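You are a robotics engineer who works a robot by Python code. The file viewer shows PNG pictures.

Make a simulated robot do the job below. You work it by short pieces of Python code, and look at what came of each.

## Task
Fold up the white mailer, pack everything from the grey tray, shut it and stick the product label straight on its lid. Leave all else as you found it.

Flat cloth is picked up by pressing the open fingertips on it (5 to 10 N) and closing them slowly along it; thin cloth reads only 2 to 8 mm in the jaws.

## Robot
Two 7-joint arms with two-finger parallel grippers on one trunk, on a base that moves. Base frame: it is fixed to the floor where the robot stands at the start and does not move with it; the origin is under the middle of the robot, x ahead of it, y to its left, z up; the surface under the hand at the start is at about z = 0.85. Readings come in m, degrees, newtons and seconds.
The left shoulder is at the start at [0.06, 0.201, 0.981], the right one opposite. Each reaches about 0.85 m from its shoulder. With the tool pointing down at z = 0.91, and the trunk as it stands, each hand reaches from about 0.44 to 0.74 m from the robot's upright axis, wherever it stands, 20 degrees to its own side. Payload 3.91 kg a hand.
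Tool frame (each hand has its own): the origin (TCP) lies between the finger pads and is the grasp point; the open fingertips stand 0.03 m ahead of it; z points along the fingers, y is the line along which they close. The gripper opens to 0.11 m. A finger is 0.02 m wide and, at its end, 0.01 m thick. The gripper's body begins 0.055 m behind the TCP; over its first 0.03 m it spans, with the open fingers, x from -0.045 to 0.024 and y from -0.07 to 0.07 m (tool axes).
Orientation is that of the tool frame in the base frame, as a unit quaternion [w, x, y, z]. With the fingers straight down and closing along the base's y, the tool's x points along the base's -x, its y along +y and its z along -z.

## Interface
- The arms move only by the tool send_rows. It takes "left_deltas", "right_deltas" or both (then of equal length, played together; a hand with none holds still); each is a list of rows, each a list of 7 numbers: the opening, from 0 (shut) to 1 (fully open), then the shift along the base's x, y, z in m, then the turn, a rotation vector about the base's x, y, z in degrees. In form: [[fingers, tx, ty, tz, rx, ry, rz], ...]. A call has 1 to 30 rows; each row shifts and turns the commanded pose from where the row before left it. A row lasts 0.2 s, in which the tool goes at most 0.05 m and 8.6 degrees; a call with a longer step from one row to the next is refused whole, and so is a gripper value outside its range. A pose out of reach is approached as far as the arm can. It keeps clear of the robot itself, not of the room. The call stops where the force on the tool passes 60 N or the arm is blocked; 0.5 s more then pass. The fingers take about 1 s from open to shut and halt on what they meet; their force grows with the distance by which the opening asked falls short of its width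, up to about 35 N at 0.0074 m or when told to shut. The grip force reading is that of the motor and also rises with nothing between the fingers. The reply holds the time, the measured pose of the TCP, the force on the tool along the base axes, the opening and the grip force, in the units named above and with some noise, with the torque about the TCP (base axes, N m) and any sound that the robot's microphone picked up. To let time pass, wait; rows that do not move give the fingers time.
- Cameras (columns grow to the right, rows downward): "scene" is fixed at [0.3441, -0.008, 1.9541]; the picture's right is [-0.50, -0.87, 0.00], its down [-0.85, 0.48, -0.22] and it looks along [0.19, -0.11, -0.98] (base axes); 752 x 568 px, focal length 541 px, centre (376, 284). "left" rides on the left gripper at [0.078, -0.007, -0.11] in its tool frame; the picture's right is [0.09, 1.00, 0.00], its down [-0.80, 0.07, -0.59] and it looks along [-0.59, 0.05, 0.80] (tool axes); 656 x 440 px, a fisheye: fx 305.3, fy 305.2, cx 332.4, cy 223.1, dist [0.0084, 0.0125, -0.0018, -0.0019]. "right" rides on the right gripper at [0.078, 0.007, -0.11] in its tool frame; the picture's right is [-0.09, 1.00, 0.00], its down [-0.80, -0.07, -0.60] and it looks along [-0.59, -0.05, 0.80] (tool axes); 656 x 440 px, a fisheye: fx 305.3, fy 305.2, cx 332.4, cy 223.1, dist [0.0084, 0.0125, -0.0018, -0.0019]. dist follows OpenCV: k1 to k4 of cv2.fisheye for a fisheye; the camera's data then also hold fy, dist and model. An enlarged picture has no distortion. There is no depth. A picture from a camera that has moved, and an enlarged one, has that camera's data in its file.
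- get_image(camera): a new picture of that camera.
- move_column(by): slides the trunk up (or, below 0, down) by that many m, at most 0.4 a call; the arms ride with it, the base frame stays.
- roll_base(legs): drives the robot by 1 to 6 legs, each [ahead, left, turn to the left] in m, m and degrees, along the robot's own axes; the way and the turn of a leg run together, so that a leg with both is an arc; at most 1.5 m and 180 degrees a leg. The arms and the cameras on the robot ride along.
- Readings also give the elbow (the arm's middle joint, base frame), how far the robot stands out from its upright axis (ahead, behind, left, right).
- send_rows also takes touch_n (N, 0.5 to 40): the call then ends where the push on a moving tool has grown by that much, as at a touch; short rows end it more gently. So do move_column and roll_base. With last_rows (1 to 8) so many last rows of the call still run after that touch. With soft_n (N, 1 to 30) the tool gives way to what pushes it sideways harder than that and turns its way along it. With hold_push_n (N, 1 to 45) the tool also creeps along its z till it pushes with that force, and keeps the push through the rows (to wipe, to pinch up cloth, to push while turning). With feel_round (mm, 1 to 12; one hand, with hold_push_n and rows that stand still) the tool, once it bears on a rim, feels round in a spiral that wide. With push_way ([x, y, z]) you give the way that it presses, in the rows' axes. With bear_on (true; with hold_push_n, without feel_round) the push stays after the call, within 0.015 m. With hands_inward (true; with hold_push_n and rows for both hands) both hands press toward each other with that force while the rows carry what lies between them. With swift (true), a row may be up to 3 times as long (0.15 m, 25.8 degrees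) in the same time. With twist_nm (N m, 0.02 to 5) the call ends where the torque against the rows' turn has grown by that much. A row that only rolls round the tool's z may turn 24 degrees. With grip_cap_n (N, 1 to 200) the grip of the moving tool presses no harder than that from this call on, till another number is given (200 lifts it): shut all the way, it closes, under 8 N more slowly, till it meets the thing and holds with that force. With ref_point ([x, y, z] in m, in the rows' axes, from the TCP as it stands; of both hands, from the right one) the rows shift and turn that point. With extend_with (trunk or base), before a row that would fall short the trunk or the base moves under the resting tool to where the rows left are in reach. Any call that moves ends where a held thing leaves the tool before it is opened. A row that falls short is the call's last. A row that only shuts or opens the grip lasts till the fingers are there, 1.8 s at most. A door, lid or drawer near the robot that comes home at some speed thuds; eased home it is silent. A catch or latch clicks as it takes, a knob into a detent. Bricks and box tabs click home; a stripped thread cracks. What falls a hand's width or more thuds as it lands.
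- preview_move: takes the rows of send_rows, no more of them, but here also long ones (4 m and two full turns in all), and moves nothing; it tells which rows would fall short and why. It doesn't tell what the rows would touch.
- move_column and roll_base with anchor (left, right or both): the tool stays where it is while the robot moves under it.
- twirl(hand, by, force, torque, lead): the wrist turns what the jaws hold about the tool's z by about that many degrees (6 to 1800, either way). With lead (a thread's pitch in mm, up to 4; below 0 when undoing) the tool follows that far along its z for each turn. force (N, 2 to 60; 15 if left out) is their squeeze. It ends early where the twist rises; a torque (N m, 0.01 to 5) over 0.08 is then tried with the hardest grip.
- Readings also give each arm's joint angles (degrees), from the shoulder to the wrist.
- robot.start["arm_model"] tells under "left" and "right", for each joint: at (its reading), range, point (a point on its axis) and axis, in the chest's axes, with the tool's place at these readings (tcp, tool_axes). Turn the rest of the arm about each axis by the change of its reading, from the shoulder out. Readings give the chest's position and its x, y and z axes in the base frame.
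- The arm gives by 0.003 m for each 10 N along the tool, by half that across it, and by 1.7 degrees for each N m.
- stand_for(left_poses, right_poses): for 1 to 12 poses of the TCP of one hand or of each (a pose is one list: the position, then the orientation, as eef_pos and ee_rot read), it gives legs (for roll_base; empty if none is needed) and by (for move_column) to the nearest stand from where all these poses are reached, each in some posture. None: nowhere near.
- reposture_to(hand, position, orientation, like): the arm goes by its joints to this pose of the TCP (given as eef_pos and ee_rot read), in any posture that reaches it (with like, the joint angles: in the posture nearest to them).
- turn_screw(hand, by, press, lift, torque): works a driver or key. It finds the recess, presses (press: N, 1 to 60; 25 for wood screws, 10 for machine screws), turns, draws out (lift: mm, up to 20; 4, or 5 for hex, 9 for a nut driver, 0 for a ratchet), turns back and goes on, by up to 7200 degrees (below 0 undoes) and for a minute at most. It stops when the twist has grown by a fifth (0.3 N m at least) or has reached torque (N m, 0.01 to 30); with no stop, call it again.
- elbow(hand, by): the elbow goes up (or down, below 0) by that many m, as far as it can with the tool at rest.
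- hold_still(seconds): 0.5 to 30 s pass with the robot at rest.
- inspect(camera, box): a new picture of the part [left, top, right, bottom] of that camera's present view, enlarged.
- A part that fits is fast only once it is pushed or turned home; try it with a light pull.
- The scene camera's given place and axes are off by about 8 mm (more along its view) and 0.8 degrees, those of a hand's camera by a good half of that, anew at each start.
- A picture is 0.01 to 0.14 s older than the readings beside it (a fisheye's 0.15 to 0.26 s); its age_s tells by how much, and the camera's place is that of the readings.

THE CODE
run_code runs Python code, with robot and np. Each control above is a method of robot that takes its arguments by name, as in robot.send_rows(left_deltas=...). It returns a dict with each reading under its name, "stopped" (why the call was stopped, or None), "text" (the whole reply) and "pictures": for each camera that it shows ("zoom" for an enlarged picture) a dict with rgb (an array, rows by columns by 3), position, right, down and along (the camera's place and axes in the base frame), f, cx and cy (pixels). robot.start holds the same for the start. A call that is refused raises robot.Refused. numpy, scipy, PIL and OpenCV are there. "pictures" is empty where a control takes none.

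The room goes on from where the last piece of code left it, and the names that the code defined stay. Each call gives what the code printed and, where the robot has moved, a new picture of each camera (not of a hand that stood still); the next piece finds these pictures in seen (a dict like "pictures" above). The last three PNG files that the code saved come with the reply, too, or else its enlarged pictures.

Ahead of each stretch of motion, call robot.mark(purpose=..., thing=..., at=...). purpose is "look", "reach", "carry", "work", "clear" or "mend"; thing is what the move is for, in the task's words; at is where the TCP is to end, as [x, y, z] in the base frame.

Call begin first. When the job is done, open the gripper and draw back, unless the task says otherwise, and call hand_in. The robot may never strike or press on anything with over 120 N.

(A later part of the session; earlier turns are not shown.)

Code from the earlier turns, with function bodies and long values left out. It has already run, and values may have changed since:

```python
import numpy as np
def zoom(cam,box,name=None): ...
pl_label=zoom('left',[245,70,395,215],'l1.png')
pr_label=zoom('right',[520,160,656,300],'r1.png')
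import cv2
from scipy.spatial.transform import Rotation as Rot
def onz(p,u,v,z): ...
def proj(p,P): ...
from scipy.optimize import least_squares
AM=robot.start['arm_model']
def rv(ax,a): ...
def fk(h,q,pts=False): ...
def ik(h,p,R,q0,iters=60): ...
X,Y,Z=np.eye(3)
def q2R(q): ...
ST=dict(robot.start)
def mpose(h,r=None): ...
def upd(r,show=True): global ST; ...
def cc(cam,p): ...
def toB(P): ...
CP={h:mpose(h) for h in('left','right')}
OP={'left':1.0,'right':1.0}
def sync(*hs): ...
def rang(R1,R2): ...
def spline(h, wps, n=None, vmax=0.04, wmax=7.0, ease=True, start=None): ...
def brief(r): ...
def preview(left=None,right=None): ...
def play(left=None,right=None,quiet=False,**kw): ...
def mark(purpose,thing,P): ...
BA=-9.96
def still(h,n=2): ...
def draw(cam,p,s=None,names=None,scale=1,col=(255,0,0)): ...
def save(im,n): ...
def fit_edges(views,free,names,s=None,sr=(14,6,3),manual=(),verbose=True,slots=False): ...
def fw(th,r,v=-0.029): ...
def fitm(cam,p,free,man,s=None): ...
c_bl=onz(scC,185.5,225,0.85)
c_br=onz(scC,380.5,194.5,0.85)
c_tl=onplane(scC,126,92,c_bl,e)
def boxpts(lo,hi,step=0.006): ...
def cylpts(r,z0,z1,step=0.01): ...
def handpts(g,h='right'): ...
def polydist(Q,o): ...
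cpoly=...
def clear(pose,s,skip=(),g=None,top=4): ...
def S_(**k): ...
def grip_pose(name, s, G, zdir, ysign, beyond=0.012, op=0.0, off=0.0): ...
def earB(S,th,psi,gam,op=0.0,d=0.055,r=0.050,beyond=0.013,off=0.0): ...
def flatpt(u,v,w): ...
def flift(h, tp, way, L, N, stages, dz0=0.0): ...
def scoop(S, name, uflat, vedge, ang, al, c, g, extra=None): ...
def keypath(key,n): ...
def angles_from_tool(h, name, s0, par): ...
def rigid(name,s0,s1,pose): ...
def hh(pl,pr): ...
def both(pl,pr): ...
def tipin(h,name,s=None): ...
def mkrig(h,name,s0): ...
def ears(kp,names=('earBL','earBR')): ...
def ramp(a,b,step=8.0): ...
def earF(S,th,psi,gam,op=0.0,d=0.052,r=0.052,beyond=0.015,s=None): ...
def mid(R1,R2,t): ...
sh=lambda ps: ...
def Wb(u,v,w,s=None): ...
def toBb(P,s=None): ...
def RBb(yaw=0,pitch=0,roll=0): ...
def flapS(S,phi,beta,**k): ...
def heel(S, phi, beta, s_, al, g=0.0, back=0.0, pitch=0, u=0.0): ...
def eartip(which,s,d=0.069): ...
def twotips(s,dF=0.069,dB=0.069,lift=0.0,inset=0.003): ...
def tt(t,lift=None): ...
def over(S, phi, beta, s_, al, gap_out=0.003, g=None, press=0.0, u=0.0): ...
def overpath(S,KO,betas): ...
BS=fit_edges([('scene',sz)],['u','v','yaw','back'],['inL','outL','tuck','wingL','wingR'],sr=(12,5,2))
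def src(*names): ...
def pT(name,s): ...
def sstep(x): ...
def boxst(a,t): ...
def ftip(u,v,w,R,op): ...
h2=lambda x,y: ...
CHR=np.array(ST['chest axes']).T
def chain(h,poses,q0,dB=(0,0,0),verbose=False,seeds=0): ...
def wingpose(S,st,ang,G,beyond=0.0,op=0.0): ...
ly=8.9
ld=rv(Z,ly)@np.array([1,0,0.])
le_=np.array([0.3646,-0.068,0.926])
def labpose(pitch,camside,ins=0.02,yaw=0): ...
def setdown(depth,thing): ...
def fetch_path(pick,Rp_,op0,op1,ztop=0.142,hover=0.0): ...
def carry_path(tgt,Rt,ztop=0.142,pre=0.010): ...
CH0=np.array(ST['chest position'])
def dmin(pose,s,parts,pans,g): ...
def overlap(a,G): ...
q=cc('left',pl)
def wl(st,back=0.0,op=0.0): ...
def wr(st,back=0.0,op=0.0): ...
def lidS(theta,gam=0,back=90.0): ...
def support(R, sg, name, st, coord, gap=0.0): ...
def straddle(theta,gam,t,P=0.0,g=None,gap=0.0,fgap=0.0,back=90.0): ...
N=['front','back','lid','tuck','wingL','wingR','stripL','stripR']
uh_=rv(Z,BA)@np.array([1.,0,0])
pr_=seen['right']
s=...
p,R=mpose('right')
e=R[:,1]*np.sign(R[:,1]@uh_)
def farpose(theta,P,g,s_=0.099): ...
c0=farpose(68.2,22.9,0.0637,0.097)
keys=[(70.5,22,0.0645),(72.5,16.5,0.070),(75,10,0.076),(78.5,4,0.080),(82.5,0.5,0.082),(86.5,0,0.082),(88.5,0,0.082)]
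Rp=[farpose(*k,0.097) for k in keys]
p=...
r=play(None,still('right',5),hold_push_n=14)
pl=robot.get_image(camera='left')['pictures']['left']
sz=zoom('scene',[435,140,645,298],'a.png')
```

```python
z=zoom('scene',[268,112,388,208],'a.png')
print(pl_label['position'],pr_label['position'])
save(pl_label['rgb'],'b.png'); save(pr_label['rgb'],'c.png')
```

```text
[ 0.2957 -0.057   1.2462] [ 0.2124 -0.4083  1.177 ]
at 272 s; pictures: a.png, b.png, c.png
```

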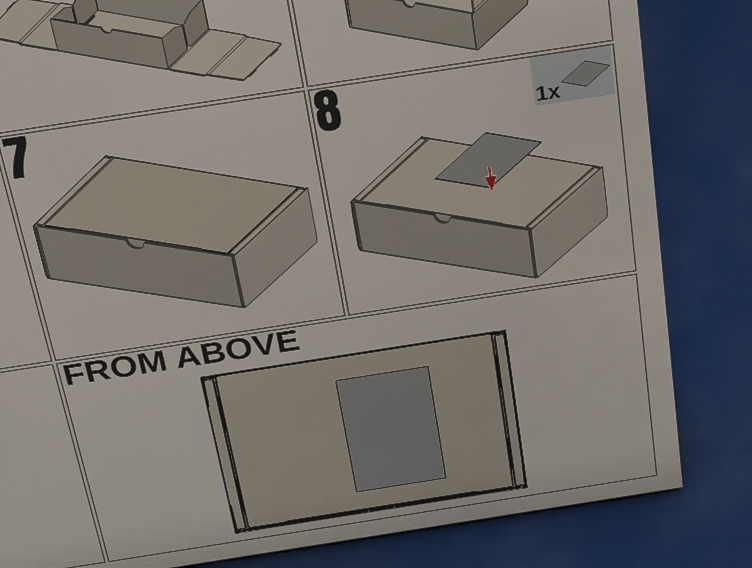

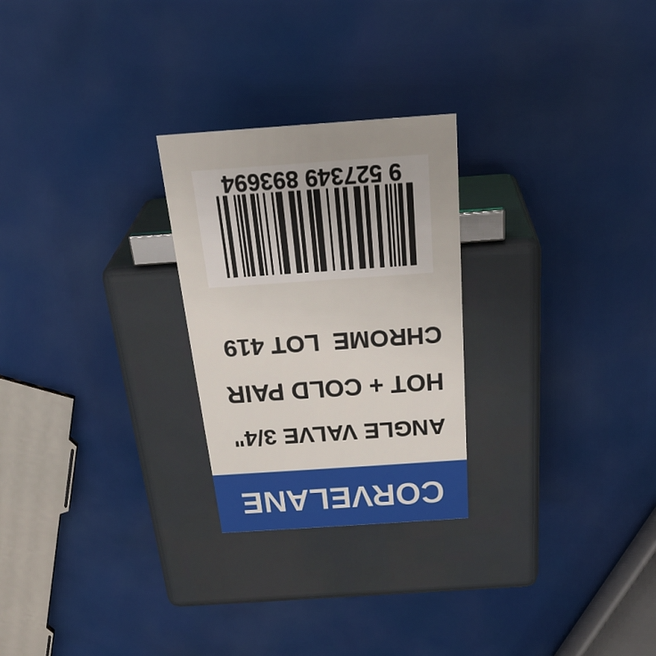

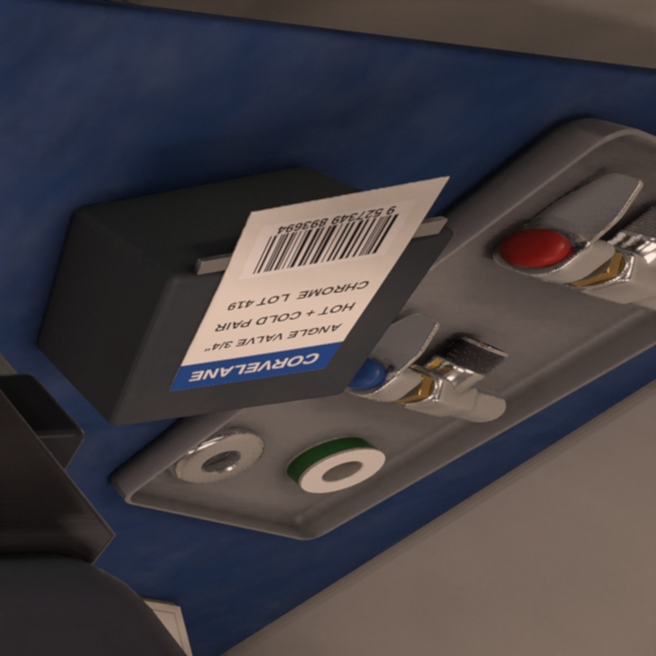

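```python
Hm=cv2.getPerspectiveTransform(np.float32([(202,377),(505,331),(526,487),(236,532)]),np.float32([(0.0817,0.126),(0.0817,-0.126),(-0.0817,-0.126),(-0.0817,0.126)]))
LC=cv2.perspectiveTransform(np.float32([[(336,381),(428,366),(446,478),(357,492)]]),Hm)[0]; print(np.round(LC,4),LC.mean(0))
BS.update(lid=91.5,tuck=90)
def flat(yawW,pitch,cam=1):
    # fingers along world heading yawW, 'pitch' degrees below level; camera to the left (cam=1) or right; jaws close up/down
    z=rv(Z,yawW)@np.array([np.cos(np.radians(pitch)),0,-np.sin(np.radians(pitch))]); x=rv(Z,yawW)@np.array([0,cam,0.]); return np.stack([x,np.cross(z,x),z],1)
def tp(P,R,op=0.0): return (np.array(P)-R[:,2]*0.03,R,op)
def interp(A,n=6):
    out=[]
    for a,b in zip(A,A[1:]): out+=[(a[0]+(b[0]-a[0])*t,mid(a[1],b[1],t),0) for t in np.linspace(0,1,n+1)[1:]]
    return out
def chain2(h,poses,q0,b,c,hd=0.0,up=0.0):
    Rh=rv(Z,hd); base=np.array([0.0027,-0.2887,0]); cc_=base+Rh@(CH0-base)+rv(Z,-10.5)@np.array([-b,c,up]); Rc=Rh@CHR; q=np.array(q0,float); out=[]; errs=[]
    for p,R,_ in poses:
        q,e=ik(h,Rc.T@(p-cc_),Rc.T@R,q); out.append(q); errs.append(e)
    return np.array(out),np.array(errs)
qL=np.array(ST['left_joint angles']); qR=np.array(ST['right_joint angles']); CH0=np.array(ST['chest position']); print(qL,qR)
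ybox=BA+BS['yaw']
for b in (0.14,0.2,0.26):
  for c in (0,0.1,0.2):
    sh=rv(Z,-10.5)@np.array([-b,c,0]); p0=(mpose('left')[0]+sh,mpose('left')[1],0)
    A=[p0,tp(le_-ld*0.03,flat(ly,0)),tp(le_+ld*0.02,flat(ly,0)),tp(le_+ld*0.04+[0,0,0.08],flat(ly,10)),tp(Wb(-0.04,-0.02,0.12),flat(ybox,10)),tp(Wb(-0.04,-0.02,0.095),flat(ybox,8))]
    Q,E=chain2('left',interp(A),qL,b,c)
    print(b,c,'err',np.round(E.reshape(5,6).max(1)*1000).astype(int),np.round(Q[11]),np.round(Q[-1]))
```

```text
[[ 0.0577  0.0185]
 [ 0.0587 -0.0587]
 [-0.0589 -0.059 ]
 [-0.0592  0.018 ]] [-0.0004 -0.0203]
[ -30.1   66.2   -7.5  137.5 -150.6  100.6  164.2] [ -57.4   72.3  -71.1   97.2 -124.7  -59.3   63.5]
0.14 0 err [0 0 0 0 0] [ -27.   91.  -40.  129. -140.  100.  126.] [ -59.   89.  -37.   85. -123.   48.   85.]
0.14 0.1 err [0 0 0 0 0] [ -39.   88.  -25.  126. -127.   96.  113.] [ -53.   91.  -18.   66. -116.   56.   58.]
0.14 0.2 err [0 0 0 0 0] [ -47.   87.  -13.  117. -115.   95.   98.] [ -51.  104.   -4.   35. -110.   59.   33.]
0.2 0 err [0 0 0 0 0] [ -27.   87.  -42.  121. -145.   90.  119.] [ -53.   92.  -39.   73. -122.   42.   80.]
0.2 0.1 err [0 0 0 0 0] [ -37.   85.  -29.  118. -132.   88.  106.] [ -48.   95.  -22.   52. -112.   48.   51.]
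0.2 0.2 err [0 0 0 0 7] [ -44.   85.  -19.  109. -121.   87.   92.] [ -45.  116.   -0.    4. -106.   50.   13.]
0.26 0 err [0 0 0 0 0] [ -25.   84.  -43.  110. -148.   81.  113.] [ -45.   96.  -42.   57. -117.   35.   71.]
0.26 0.1 err [0 0 0 0 0] [ -34.   84.  -33.  108. -135.   80.  101.] [ -40.  103.  -23.   30. -104.   41.   36.]
0.26 0.2 err [ 0  0  0 36 41] [ -41.   85.  -23.  100. -124.   79.   87.] [-43. 116. -76.   4. -31.  41.  11.]
at 272 s; pictures: none, as the robot has not moved
```

```python
def P7(p): 
    q=Rot.from_matrix(p[1]).as_quat(); return [*map(float,p[0]),float(q[3]),*map(float,q[:3])]
LA=[tp(le_-ld*0.02,flat(ly,0)),tp(le_+ld*0.02,flat(ly,0)),tp(le_+ld*0.04+[0,0,0.08],flat(ly,10)),tp(Wb(-0.04,-0.02,0.12),flat(ybox,10)),tp(Wb(-0.04,-0.02,0.096),flat(ybox,9))]
Rpin=RBb(90,28,22)
RA=[tp(Wb(0.03,-0.08,0.15),Rpin),tp(Wb(0.045,-0.02,0.082),Rpin),tp(Wb(0.055,-0.02,0.082),RBb(90,28,0)),tp(Wb(-0.055,-0.02,0.082),RBb(90,28,0))]
print(robot.stand_for(left_poses=[P7(p) for p in LA],right_poses=[P7(p) for p in RA])['text'])
print(hh(LA[-1],RA[0]),hh(LA[-1],RA[1]))
sync('right'); cR=(CP['right'][0]-[0,0,0.005],CP['right'][1],OP['right'])
Rp=spline('right',[(mpose('right')[0]+[0,0,0.018],cR[1],cR[2]),(RA[0][0],RA[0][1],0.0)],start=cR)
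for p in Rp: print(toBb(p[0]),clear(p,BS,top=2),hh((*mpose('left'),0.16),p))
preview(None,Rp)
Q,E=chain2('right',Rp,qR,0,0); print(np.round(Q[-1]),E.max())
q=Q[-1]
for b in np.linspace(0,0.17,6)[1:]:
    Q,E=chain2('right',[RA[0]],q,b,b*0.3); q=Q[-1]; print(round(b,2),np.round(q),E.max().round(4))
Q,E=chain2('right',interp(RA),q,0.17,0.05); print(np.round(Q[5::6]),E.max())
```

```text
legs: [[0.0, -0.15, 0.0], [0.0, 0.0, 15.0]]
by: 0.0
75 20
Traceback (most recent call last):
  File "code147", line 11, in <module>
    for p in Rp: print(toBb(p[0]),clear(p,BS,top=2),hh((*mpose('left'),0.16),p))
                                  ~~~~~^^^^^^^^^^^^
  File "code40", line 40, in clear
    res.append((polydist((P-c_bl)@cR,cpoly).min(),part,'card'))
                         ~~~~~~~~^~~
ValueError: setting an array element with a sequence. The requested array has an inhomogeneous shape after 1 dimensions. The detected shape was (3,) + inhomogeneous part.
at 272 s; pictures: scene
```

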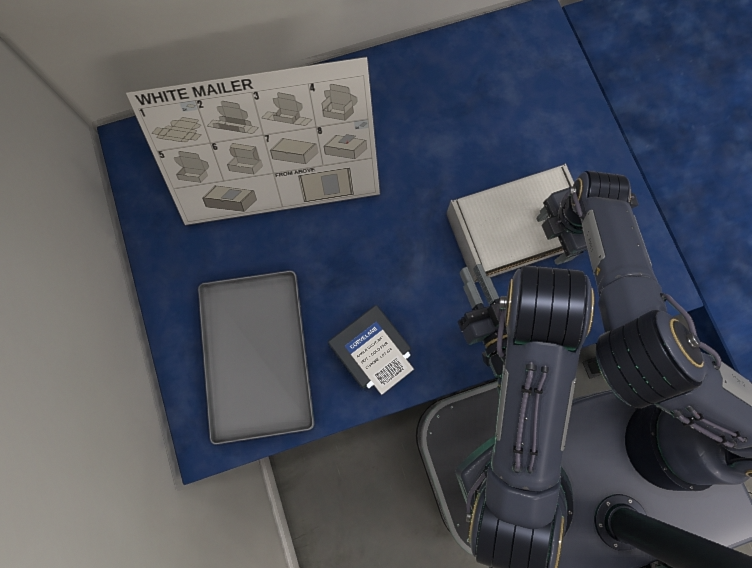

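```python
cmdR=cR
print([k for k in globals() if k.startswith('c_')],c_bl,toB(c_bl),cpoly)
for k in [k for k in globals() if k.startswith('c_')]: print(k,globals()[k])
```

```text
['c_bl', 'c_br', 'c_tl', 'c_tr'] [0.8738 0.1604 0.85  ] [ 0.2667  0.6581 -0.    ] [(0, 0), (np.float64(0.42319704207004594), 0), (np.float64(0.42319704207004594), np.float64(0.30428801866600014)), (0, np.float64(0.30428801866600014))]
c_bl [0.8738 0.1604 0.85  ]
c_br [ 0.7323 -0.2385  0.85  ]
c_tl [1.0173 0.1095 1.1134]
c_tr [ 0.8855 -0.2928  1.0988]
at 272 s; pictures: none, as the robot has not moved
```

```python
ex=(c_br-c_bl)/np.linalg.norm(c_br-c_bl); ey=(c_tl-c_bl)-ex*((c_tl-c_bl)@ex); ey/=np.linalg.norm(ey); cR=np.stack([ex,ey,np.cross(ex,ey)],1)
Rp=spline('right',[(mpose('right')[0]+[0,0,0.018],cmdR[1],cmdR[2]),(RA[0][0],RA[0][1],0.0)],start=cmdR)
for p in Rp: print(toBb(p[0]),clear(p,BS,top=2),hh((*mpose('left'),0.16),p))
preview(None,Rp)
Q,E=chain2('right',Rp,qR,0,0); print(np.round(Q[-1]),E.max())
q=Q[-1]
for b in np.linspace(0,0.17,6)[1:]:
    Q,E=chain2('right',[RA[0]],q,b,b*0.3); q=Q[-1]; print(round(b,2),np.round(q),E.max().round(4))
Q,E=chain2('right',interp(RA),q,0.17,0.05); print(np.round(Q[5::6]),E.max())
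def elb(h,q,b,c): return toB(CHR@fk(h,q,True)[2][3]+CH0+rv(Z,-10.5)@np.array([-b,c,0]))
print([elb('right',x,0.17,0.05) for x in Q[5::6]])
sh=rv(Z,-10.5)@np.array([-0.17,0.05,0]); Q,E=chain2('left',interp([(mpose('left')[0]+sh,mpose('left')[1],0)]+LA),qL,0.17,0.05); print(np.round(Q[5::6]),E.max(),[elb('left',x,0.17,0.05) for x in Q[5::6]])
```

```text
[-0.0584 -0.0297  0.1181] fm-lid 10 fp-front 15 107
[-0.0577 -0.0303  0.1337] fp-front 23 fm-lid 27 112
[-0.0526 -0.0344  0.1475] fp-front 31 fp-lid 36 122
[-0.043  -0.0422  0.1586] fp-front 39 fp-lid 42 135
[-0.029  -0.0535  0.1669] fp-lid 49 fp-tuck 55 151
[-0.0109 -0.0682  0.1722] fp-lid 56 fm-lid 69 171
[ 0.0064 -0.0822  0.1743] fp-lid 60 fm-lid 68 190
[ 0.0159 -0.0899  0.1746] fp-lid 63 fm-lid 66 200
preview 8 every row is in reach
[-43.  51. -65. 103. -99. -46.  32.] 2.4473902733067607e-05
0.03 [ -39.   55.  -64.   95. -101.  -48.   36.] 0.0
0.07 [ -34.   58.  -64.   86. -102.  -51.   40.] 0.0
0.1 [ -29.   61.  -63.   77. -104.  -54.   45.] 0.0
0.14 [ -24.   65.  -63.   66. -105.  -57.   50.] 0.0
0.17 [ -18.   69.  -63.   54. -106.  -60.   56.] 0.0001
[[ -20.   77.  -60.   52. -103.  -52.   58.]
 [ -27.   85.  -74.   46. -116.  -50.   72.]
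 [ -43.   75.  -68.   83. -109.  -37.   51.]] 1.609340929490052e-05
[array([-0.3123, -0.0052,  0.3891]), array([-0.3227,  0.0508,  0.3615]), array([-0.3838,  0.0954,  0.4411])]
[[ -35.   90.  -29.  129. -131.   99.  118.]
 [ -33.   88.  -34.  124. -136.   93.  116.]
 [ -41.   63.  -43.  133. -150.   72.  107.]
 [ -54.   86.  -28.   73. -117.   46.   65.]
 [ -53.   89.  -28.   71. -117.   48.   67.]] 0.00011875168896972725 [array([-0.3427,  0.1394,  0.3468]), array([-0.3368,  0.1526,  0.356 ]), array([-0.3941,  0.1878,  0.4934]), array([-0.4235,  0.0727,  0.3977]), array([-0.419 ,  0.067 ,  0.3757])]
at 272 s; pictures: scene
```

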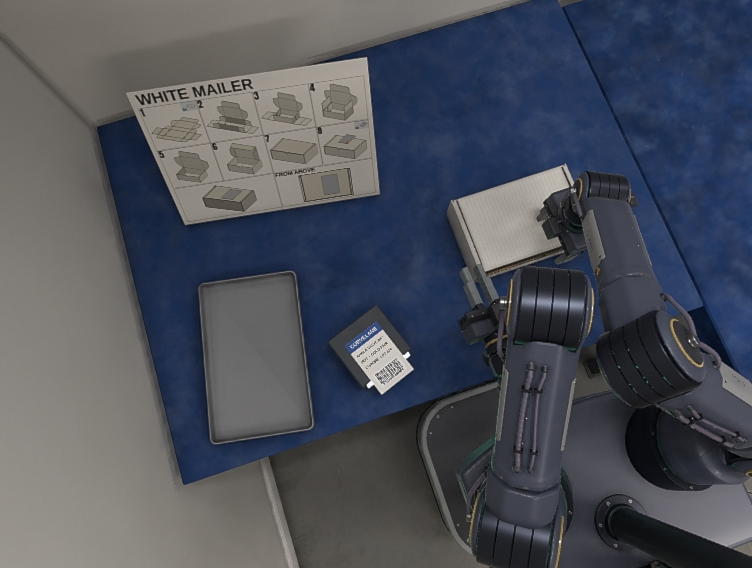

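```python
def swivel(h,pose,q0,b,c,j3s):
    cc_=CH0+rv(Z,-10.5)@np.array([-b,c,0]); p=CHR.T@(pose[0]-cc_); R=CHR.T@pose[1]; out=[]; q=np.array(q0,float); lo,hi=np.array(AM[h]['range']).T
    for j3 in j3s:
        def f(x):
            T,Rt=fk(h,np.r_[x[:2],j3,x[2:]]); return np.r_[T-p,0.3*Rot.from_matrix(R@Rt.T).as_rotvec()]
        sol=least_squares(f,np.r_[q[:2],q[3:]],x_scale=50); q=np.r_[sol.x[:2],j3,sol.x[2:]]
        out.append((q.copy(),np.linalg.norm(sol.fun),bool(((q>=lo)&(q<=hi)).all()),elb(h,q,b,c)))
    return out
for b,c in ((0.17,0.05),(0.16,0.0)):
    print('== base',b,c)
    for nm,pose in (('pin',RA[1]),('wipe far',RA[2]),('wipe near',RA[3])):
        for q,e,ok,el in swivel('right',pose,[-20,77,-60,52,-103,-52,58],b,c,[-60,-40,-20,0,20])[1:]: print('R',nm,np.round(q),round(e,4),ok,el)
    for nm,pose in (('pick',LA[1]),('place',LA[4])):
        for q,e,ok,el in swivel('left',pose,[-45,89,-28,90,-125,70,85],b,c,[-30,-10,10,30]): print('L',nm,np.round(q),round(e,4),ok,el)
```

```text
== base 0.17 0.05
R pin [ -14.   71.  -40.   52. -124.  -44.   63.] 0.0 True [-0.3136 -0.0495  0.4122]
R pin [  -7.   67.  -20.   52. -148.  -38.   72.] 0.0 True [-0.3151 -0.0959  0.4185]
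R pin [   2.   65.    0.   52. -175.  -35.   85.] 0.0 False [-0.3167 -0.14    0.41  ]
R pin [  10.   67.   20.   52. -203.  -37.   99.] 0.0 False [-0.3183 -0.1793  0.3881]
R wipe far [ -20.   74.  -40.   46. -159.  -40.   87.] 0.0 True [-0.3174 -0.0112  0.4063]
R wipe far [ -13.   70.  -20.   46. -186.  -39.   99.] 0.0 False [-0.3134 -0.0535  0.4127]
R wipe far [  -6.   69.    0.   46. -212.  -41.  110.] 0.0 False [-0.3094 -0.0943  0.4051]
R wipe far [   1.   70.   20.   46. -235.  -47.  118.] 0.0 False [-0.3055 -0.1305  0.3847]
R wipe near [ -31.   60.  -40.   83. -154.  -22.   78.] 0.0 True [-0.3735  0.0002  0.4931]
R wipe near [ -20.   54.  -20.   83. -199.  -21.  112.] 0.0 False [-0.366  -0.0647  0.4988]
R wipe near [  -7.   52.    0.   83. -231.  -27.  134.] 0.0 False [-0.3588 -0.1228  0.4866]
R wipe near [   5.   54.   20.   83. -251.  -37.  144.] 0.0 False [-0.352  -0.1753  0.4586]
L pick [ -28.   85.  -30.  124. -139.   98.  111.] 0.0 True [-0.3232  0.182   0.3639]
L pick [  -4.   76.  -10.  124. -157.  112.   88.] 0.0 True [-0.2922  0.3243  0.3652]
L pick [  19.   76.   10.  124. -179.  117.   61.] 0.0 False [-0.3079  0.447   0.3204]
L pick [  43.   85.   30.  124. -203.  112.   32.] 0.0 False [-0.3696  0.5445  0.2315]
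L place [ -54.   90.  -30.   71. -116.   47.   68.] 0.0 True [-0.4235  0.0628  0.3739]
L place [ -42.   86.  -10.   71. -129.   59.   58.] 0.0 True [-0.3704  0.117   0.3818]
L place [ -29.   86.   10.   71. -143.   68.   47.] 0.0 True [-0.3266  0.1734  0.361 ]
L place [ -17.   90.   30.   71. -157.   75.   34.] 0.0 True [-0.297   0.2256  0.3138]
== base 0.16 0.0
R pin [ -20.   71.  -40.   55. -124.  -40.   66.] 0.0 True [-0.3123 -0.0702  0.4207]
R pin [ -12.   67.  -20.   55. -150.  -34.   77.] 0.0 True [-0.3097 -0.1197  0.4275]
R pin [  -3.   65.    0.   55. -179.  -32.   93.] 0.0 False [-0.3073 -0.1667  0.4185]
R pin [   6.   67.   20.   55. -209.  -34.  108.] 0.0 False [-0.3054 -0.2085  0.3952]
R wipe far [ -25.   75.  -40.   47. -161.  -40.   93.] 0.0 True [-0.3165 -0.0336  0.4086]
R wipe far [ -18.   71.  -20.   47. -189.  -39.  106.] 0.0 False [-0.3087 -0.0767  0.4156]
R wipe far [ -11.   70.    0.   47. -215.  -42.  117.] 0.0 False [-0.301  -0.1183  0.408 ]
R wipe far [  -3.   71.   20.   47. -238.  -48.  125.] 0.0 False [-0.2939 -0.1552  0.387 ]
R wipe near [ -37.   62.  -40.   83. -159.  -21.   89.] 0.0 True [-0.3753 -0.0199  0.4925]
R wipe near [ -25.   56.  -20.   83. -204.  -22.  123.] 0.0 False [-0.3606 -0.0853  0.4995]
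R wipe near [ -13.   54.    0.   83. -235.  -29.  143.] 0.0 False [-0.347  -0.1441  0.4875]
R wipe near [  -0.   56.   20.   83. -254.  -39.  152.] 0.0 False [-0.3345 -0.1971  0.4589]
L pick [ -14.   81.  -30.  127. -152.  106.  109.] 0.0 True [-0.2872  0.21    0.3599]
L pick [   8.   72.  -10.  127. -172.  114.   83.] 0.0 False [-0.2903  0.3484  0.3593]
L pick [  31.   72.   10.  127. -191.  113.   58.] 0.0 False [-0.3314  0.4596  0.3188]
L pick [  54.   81.   30.  127. -210.  104.   33.] 0.0 False [-0.4098  0.5413  0.2392]
L place [ -52.   86.  -30.   82. -127.   50.   78.] 0.0 True [-0.406   0.0279  0.3952]
L place [ -38.   81.  -10.   82. -137.   62.   65.] 0.0 True [-0.3501  0.0933  0.4025]
L place [ -24.   81.   10.   82. -148.   71.   52.] 0.0 True [-0.3063  0.1597  0.378 ]
L place [ -10.   86.   30.   82. -161.   78.   37.] 0.0 True [-0.2784  0.2211  0.324 ]
at 272 s; pictures: none, as the robot has not moved
```

```python
CP['right']=(cmdR[0],cmdR[1])
Rp=spline('right',[(mpose('right')[0]+[0,0,0.018],cmdR[1],cmdR[2]),tp(Wb(0.02,-0.095,0.15),Rpin)],start=cmdR)
mark('clear','lid of the mailer',Rp[-1][0])
r=play(None,Rp+[Rp[-1]])
print(ST['right_joint angles'],toB(ST['right_elbow']))
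pl=robot.get_image(camera='left')['pictures']['left']; sz=zoom('scene',[435,140,645,298])
s=lidS(90,90)
s=fit_edges([('scene',sz)],['u','v','yaw','back','lid'],['base','outL','stripL','stripR','lid','back'],s=s,sr=(6,3))
print('theta',s['lid']+s['back']-90)
save(sz['rgb'],'a.png'); save(draw('left',pl,s,scale=2,names=['front','lid','stripL','outL']),'b.png'); save(draw('scene',sz,s,names=['base','front','lid','stripL','stripR']),'c.png')
```

```text
t 274.3 stopped None
 left B[-0.0747  0.1504  0.1393] F[ 0.7  0.3 -1.1] w 0.0181 g 0.1 err [ 1.1 -2.5  0.5] 0.2deg
 right B[ 0.0324 -0.1109  0.1733] F[ 0.1 -0.4 -0.4] w 0.0000 g 27.2 err [-0.4 -2.3 -1.3] 1.0deg 
  >> right joints allow a turn about the tool's z of: [140.0, -240.0]
[-42.6, 49.5, -65.9, 104.7, -100.9, -46.7, 30.6] [-0.2622 -0.047   0.5457]
fit n 346 med 0.7 {'u': 0.0261, 'v': -0.0027, 'yaw': -0.297, 'back': 90.4285, 'lid': 92.2926}
theta 92.72113679973629
at 274 s; pictures: scene, right, a.png, b.png, c.png
```

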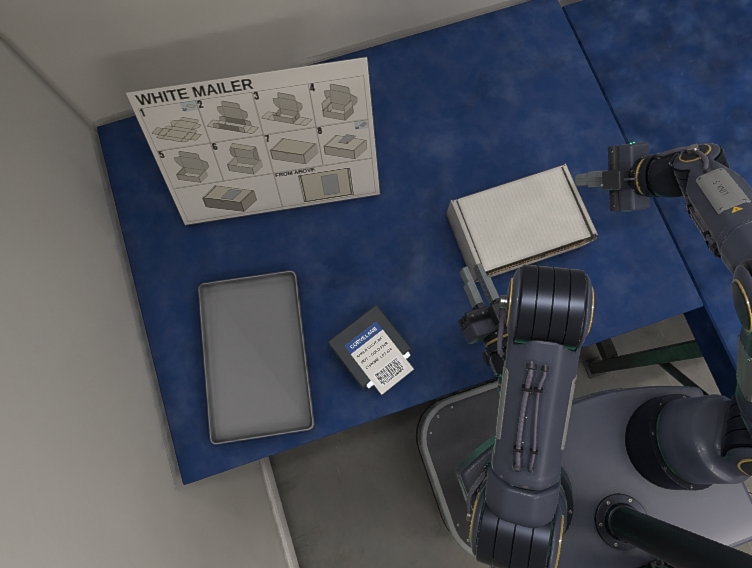

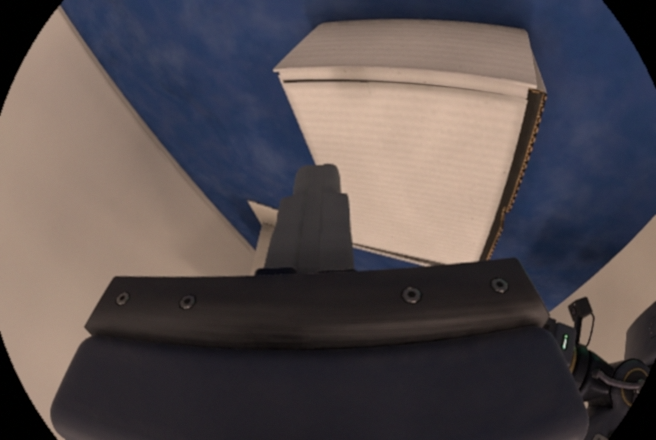

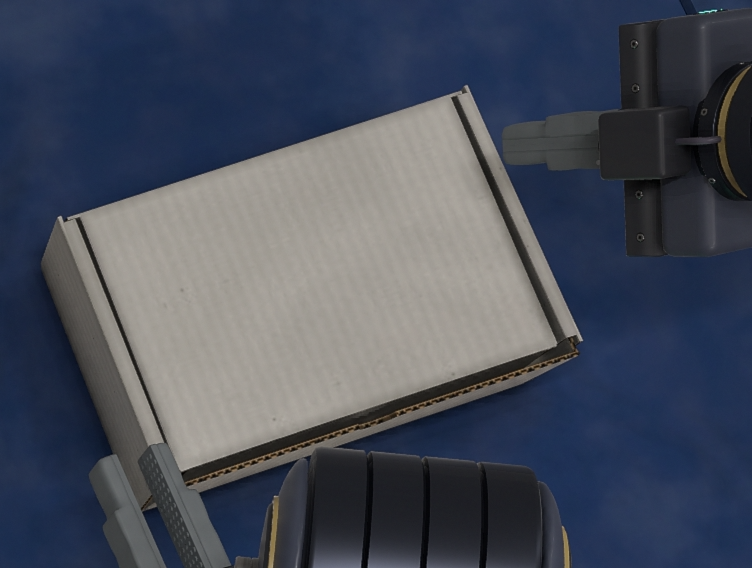

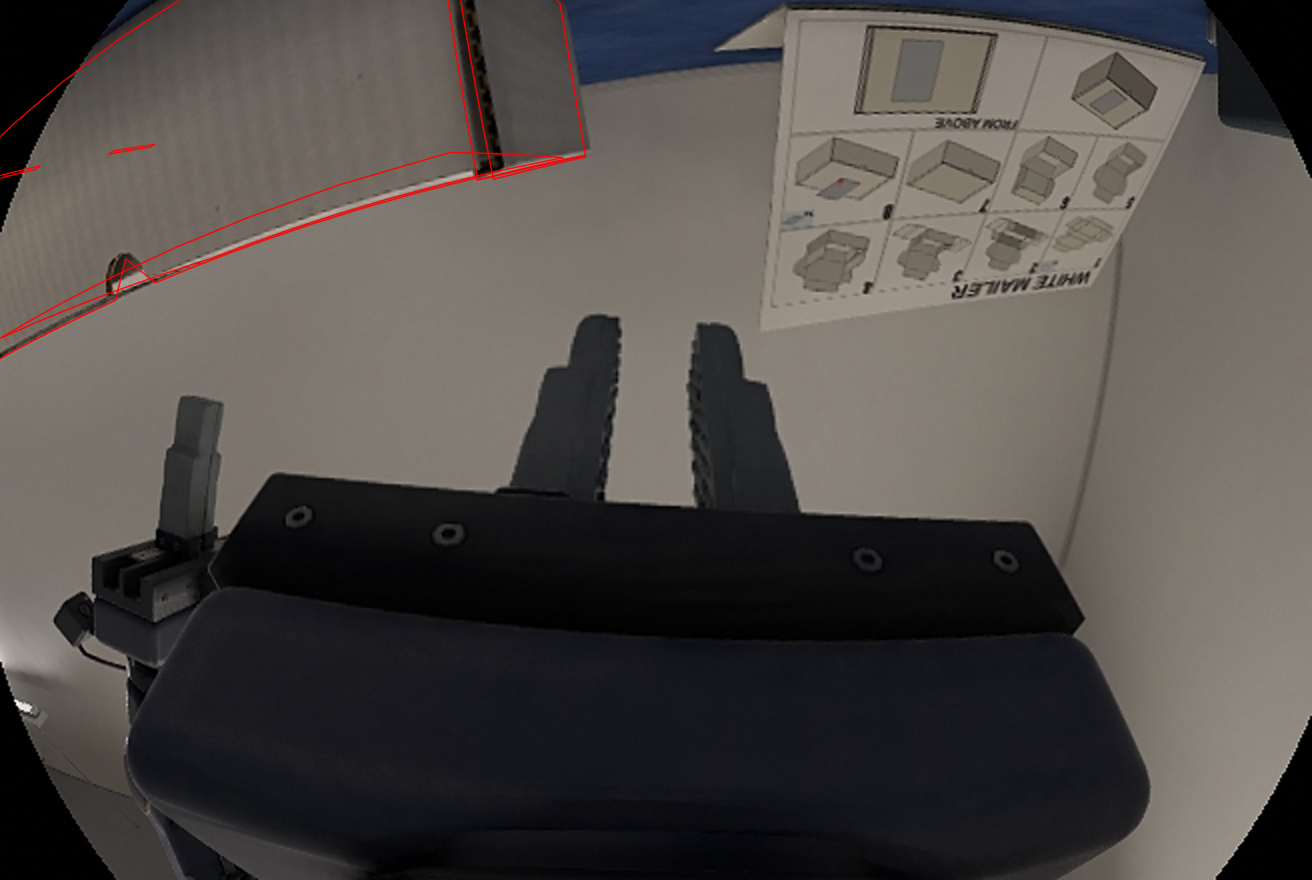

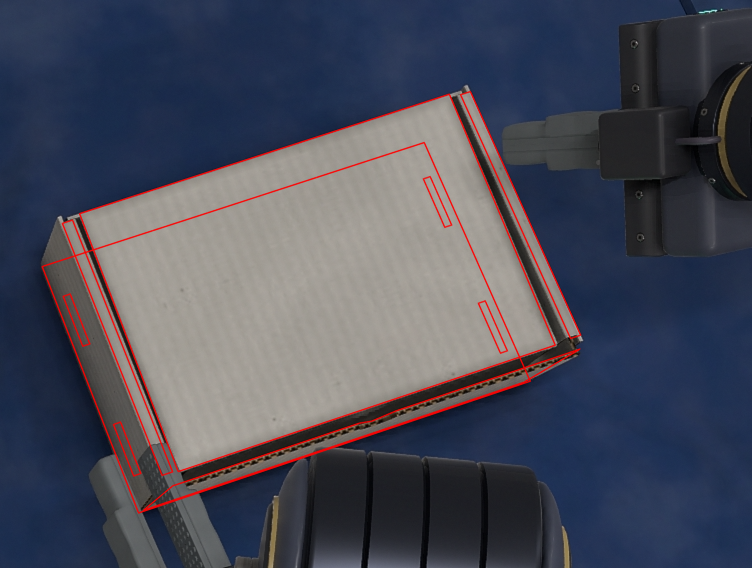

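```python
BS.update(u=0.0264,v=-0.003,yaw=-0.25,lid=91.5,tuck=88)
mark('reach','product label',mpose('left')[0]+rv(Z,-10.5)@np.array([-0.17,0.04,0]))
r=upd(robot.roll_base(legs=[[-0.17,0.04,0]],anchor='right'),False); sync(); brief(r)
CH0=np.array(ST['chest position']); CHR=np.array(ST['chest axes']).T
print(ST['robot x, y, heading'],CH0,ST['right_joint angles'],toB(ST['right_elbow']),ST['left_joint angles'],toB(ST['left_elbow']))
```

```text
t 278.4 stopped None
 left B[-0.2433  0.1924  0.138 ] F[ 0.7  0.1 -0.3] w 0.0181 g 0.0 err [0. 0. 0.] 0.0deg
 right B[ 0.0311 -0.1097  0.1733] F[ 1.   0.6 -0.1] w 0.0000 g 27.0 err [0. 0. 0.] 0.0deg
[-0.156, -0.2144, -10.7] [-0.1528 -0.2171  1.1295] [-19.3, 66.7, -62.6, 57.7, -107.2, -59.9, 54.3] [-0.3291 -0.0473  0.443 ] [-30.2, 66.1, -7.4, 137.6, -150.4, 100.7, 164.2] [-0.3521  0.2102  0.4612]
at 278 s; pictures: scene, left
```

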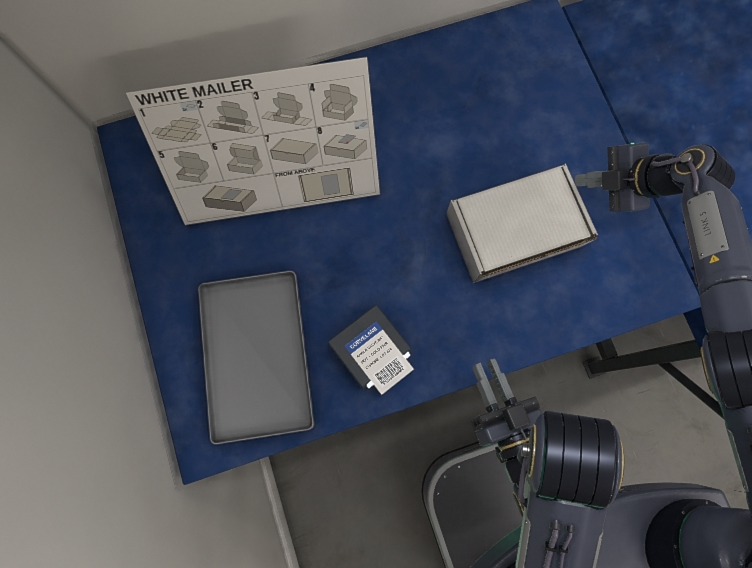

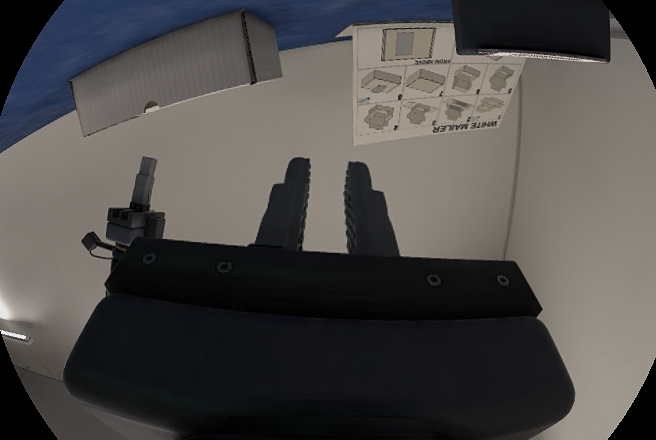

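```python
za=zoom('left',[460,0,620,160],'a.png'); zl=zoom('scene',[320,298,425,402],'b.png')
ql=cc('scene',zl)
LCs=[onz(ql,*p,0.926) for p in [(601,389),(427,527),(224,262),(398,128)]]; print(np.round(LCs,4))
print('yaw',np.degrees(np.arctan2(*((LCs[3]-LCs[0])[[1,0]]))),np.degrees(np.arctan2(*((LCs[2]-LCs[1])[[1,0]]))),'len',np.linalg.norm(LCs[3]-LCs[0]),np.linalg.norm(LCs[2]-LCs[1]),'wid',np.linalg.norm(LCs[1]-LCs[0]),np.linalg.norm(LCs[3]-LCs[2]))
print('bar',[np.round(onz(ql,*p,0.924),4) for p in [(583,311),(356,492)]])
qa=cc('left',za); print([np.round(proj(qa,P)) for P in LCs])
```

```text
[[ 0.3698 -0.1062  0.926 ]
 [ 0.3584 -0.0312  0.926 ]
 [ 0.4712 -0.0137  0.926 ]
 [ 0.4829 -0.0893  0.926 ]]
yaw 8.505246470883693 8.827272685970037 len 0.11435902510745075 0.11424016592477217 wid 0.07587943202001 0.07652202255561737
bar [array([ 0.3961, -0.1143,  0.924 ]), array([ 0.3804, -0.0158,  0.924 ])]
[array([157., 499.]), array([402., 458.]), array([259., 485.]), array([121., 508.])]
at 278 s; pictures: a.png, b.png
```

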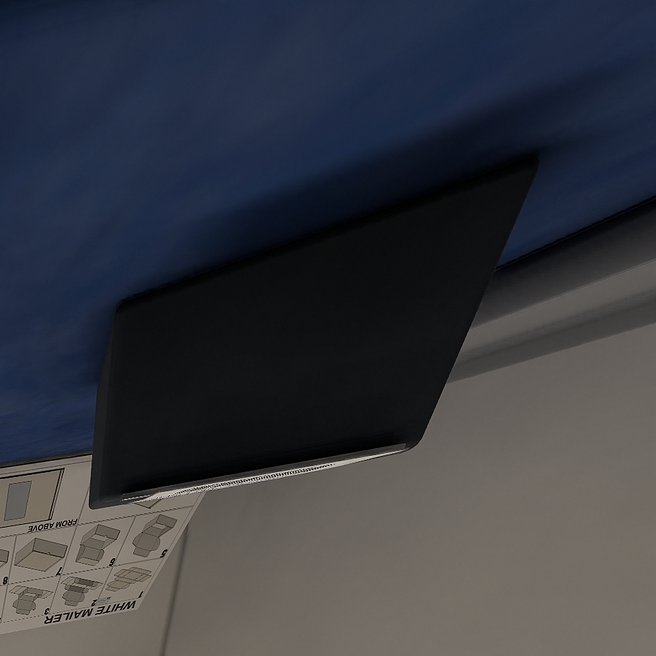

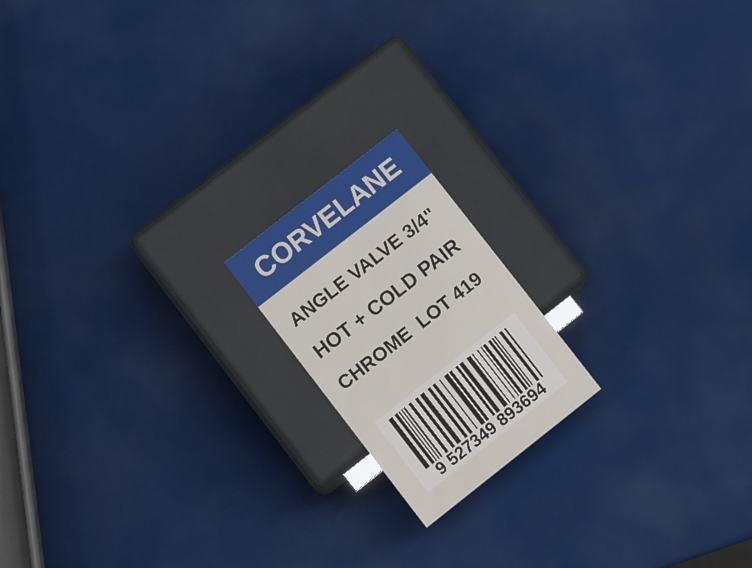

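```python
ly=8.7; ld=rv(Z,ly)@np.array([1,0,0.]); le_=np.array([0.3641,-0.0687,0.925]); ybox=BA+BS['yaw']
RL0=flat(ly,0); pre=tp(le_-ld*0.006,RL0,0.2)
Lp=spline('left',[tp(le_-ld*0.035+rv(Z,ly)@np.array([0,-0.03,0.008]),mid(CP['left'][1],RL0,0.85),0.2),tp(le_-ld*0.022,RL0,0.2),pre],wmax=8)
for p in Lp: print(toB(p[0]+p[1][:,2]*0.03),clear(p,BS,top=2))
LA=[tp(le_+ld*0.017,RL0),tp(le_+ld*0.025+[0,0,0.06],flat(ly,10)),tp(Wb(-0.04,0.1,0.15),flat(ybox+5,10)),tp(Wb(-0.04,-0.02,0.12),flat(ybox,10)),tp(Wb(-0.04,-0.02,0.096),flat(ybox,9))]
preview(Lp+[(p,R,0.0) for p,R,_ in interp([Lp[-1]]+LA,3)])
ok=preview(Lp)
```

```text
[-0.2142  0.1947  0.1318] cam-table 39 wrist-table 101
[-0.2152  0.2002  0.127 ] cam-table 36 body-table 95
[-0.2163  0.2088  0.1211] cam-table 33 body-table 85
[-0.2171  0.219   0.1153] cam-table 32 body-table 75
[-0.2178  0.2307  0.1097] cam-table 32 body-table 65
[-0.2183  0.2436  0.1042] cam-table 32 body-table 56
[-0.2186  0.2575  0.0989] cam-table 34 body-table 48
[-0.2189  0.2722  0.0937] cam-table 36 body-table 40
[-0.2191  0.2874  0.0886] body-table 34 cam-table 39
[-0.2193  0.303   0.0835] body-table 28 wrist-table 33
[-0.2186  0.3229  0.0774] wrist-table 21 body-table 21
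[-0.2161  0.338   0.075 ] wrist-table 13 body-table 19
[-0.2014  0.3424  0.075 ] wrist-table 13 body-table 19
preview 28 every row is in reach
preview 13 every row is in reach
at 278 s; pictures: scene
```

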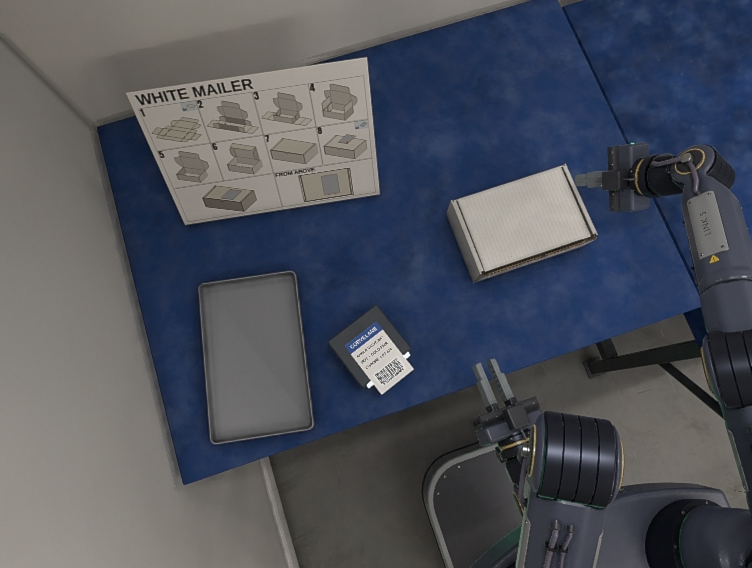

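```python
Lp=spline('left',[tp(le_-ld*0.032+rv(Z,ly)@np.array([0,-0.03,0.008]),mid(CP['left'][1],RL0,0.85),0.2),tp(le_-ld*0.018,RL0,0.2),tp(le_+ld*0.007,RL0,0.2)],wmax=8)
mark('reach','product label',(le_+ld*(0.017-0.03)))
r=play(Lp+[Lp[-1]])
print(ST['left_joint angles'],toB(ST['left_elbow']))
za=zoom('left',[250,40,410,220],'a.png'); zl=zoom('scene',[335,320,440,425],'b.png')
```

```text
t 282.1 stopped None
 left B[-0.2178  0.3377  0.0742] F[-0.5  0.8  0.7] w 0.0213 g 0.0 err [-0.3  0.7 -0.8] 0.1deg
 right B[ 0.031  -0.1097  0.1738] F[ 0.3  0.6 -0.1] w 0.0000 g 27.5 err [-0.1 -0.   0.5] 0.0deg 
  >> left joints allow a turn about the tool's z of: [320.0, -80.0]
[-33.8, 90.7, -35.8, 126.6, -134.9, 94.4, 121.3] [-0.3418  0.128   0.3406]
at 282 s; pictures: scene, left, a.png, b.png
```

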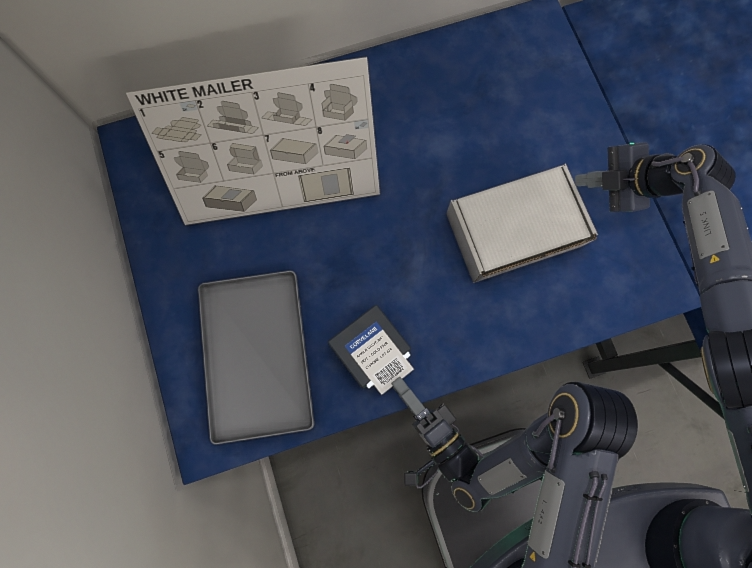

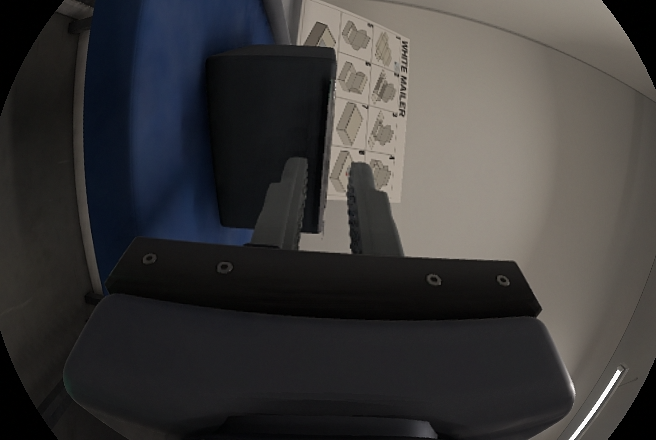

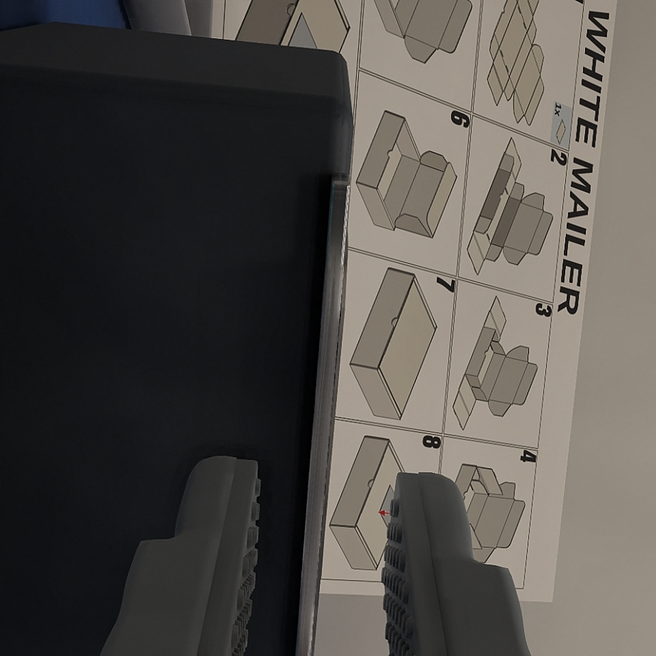

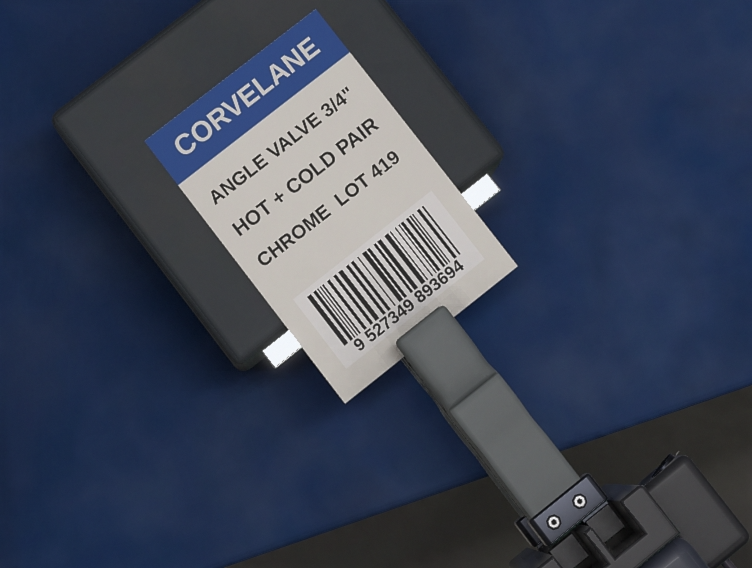

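```python
sync('left'); p0=CP['left'][0]; g=p0+ld*0.009; g[2]=0.9247
r=play([(p0+ld*0.005,RL0,0.2),(g,RL0,0.16),(g,RL0,0.0)])
gp=mpose('left'); print('tip in label',(gp[0]+gp[1][:,2]*0.03-le_)@rv(Z,ly))
zl=zoom('scene',[325,305,440,420],'a.png')
Lp=[(g+[0,0,h_]+ld*f_,RL0,0.0) for h_,f_ in((0.004,0),(0.011,0.0005),(0.02,0.002))]
mark('carry','product label',Lp[-1][0])
r=play(Lp+[Lp[-1]]*2)
print(ST['left_mean force'])
za=zoom('left',[230,20,430,220],'b.png'); zl2=zoom('scene',[325,305,440,420],'c.png')
```

```text
t 283.6 stopped None
 left B[-0.2094  0.342   0.0762] F[-0.   0.2 -1.4] w 0.0002 g 34.5 err [-0.1  1.4  1.5] 0.2deg
 right B[ 0.031  -0.1096  0.1738] F[-0.5  0.5  0.3] w 0.0000 g 27.6 err [-0.1  0.1  0.5] 0.0deg 
  >> left joints allow a turn about the tool's z of: [320.0, -90.0]
tip in label [0.0163 0.0022 0.0011]
t 284.7 stopped None
 left B[-0.2089  0.3435  0.0953] F[ 0.6 -0.7  0.7] w 0.0002 g 34.4 err [-1.5  2.2  0.6] 0.2deg
 right B[ 0.031  -0.1097  0.1736] F[ 0.6  0.3 -0.3] w 0.0000 g 27.7 err [-0.1 -0.   0.3] 0.0deg 
  >> left joints allow a turn about the tool's z of: [320.0, -90.0]
[-0.37, -0.23, 0.01]
at 285 s; pictures: scene, left, a.png, b.png, c.png
```

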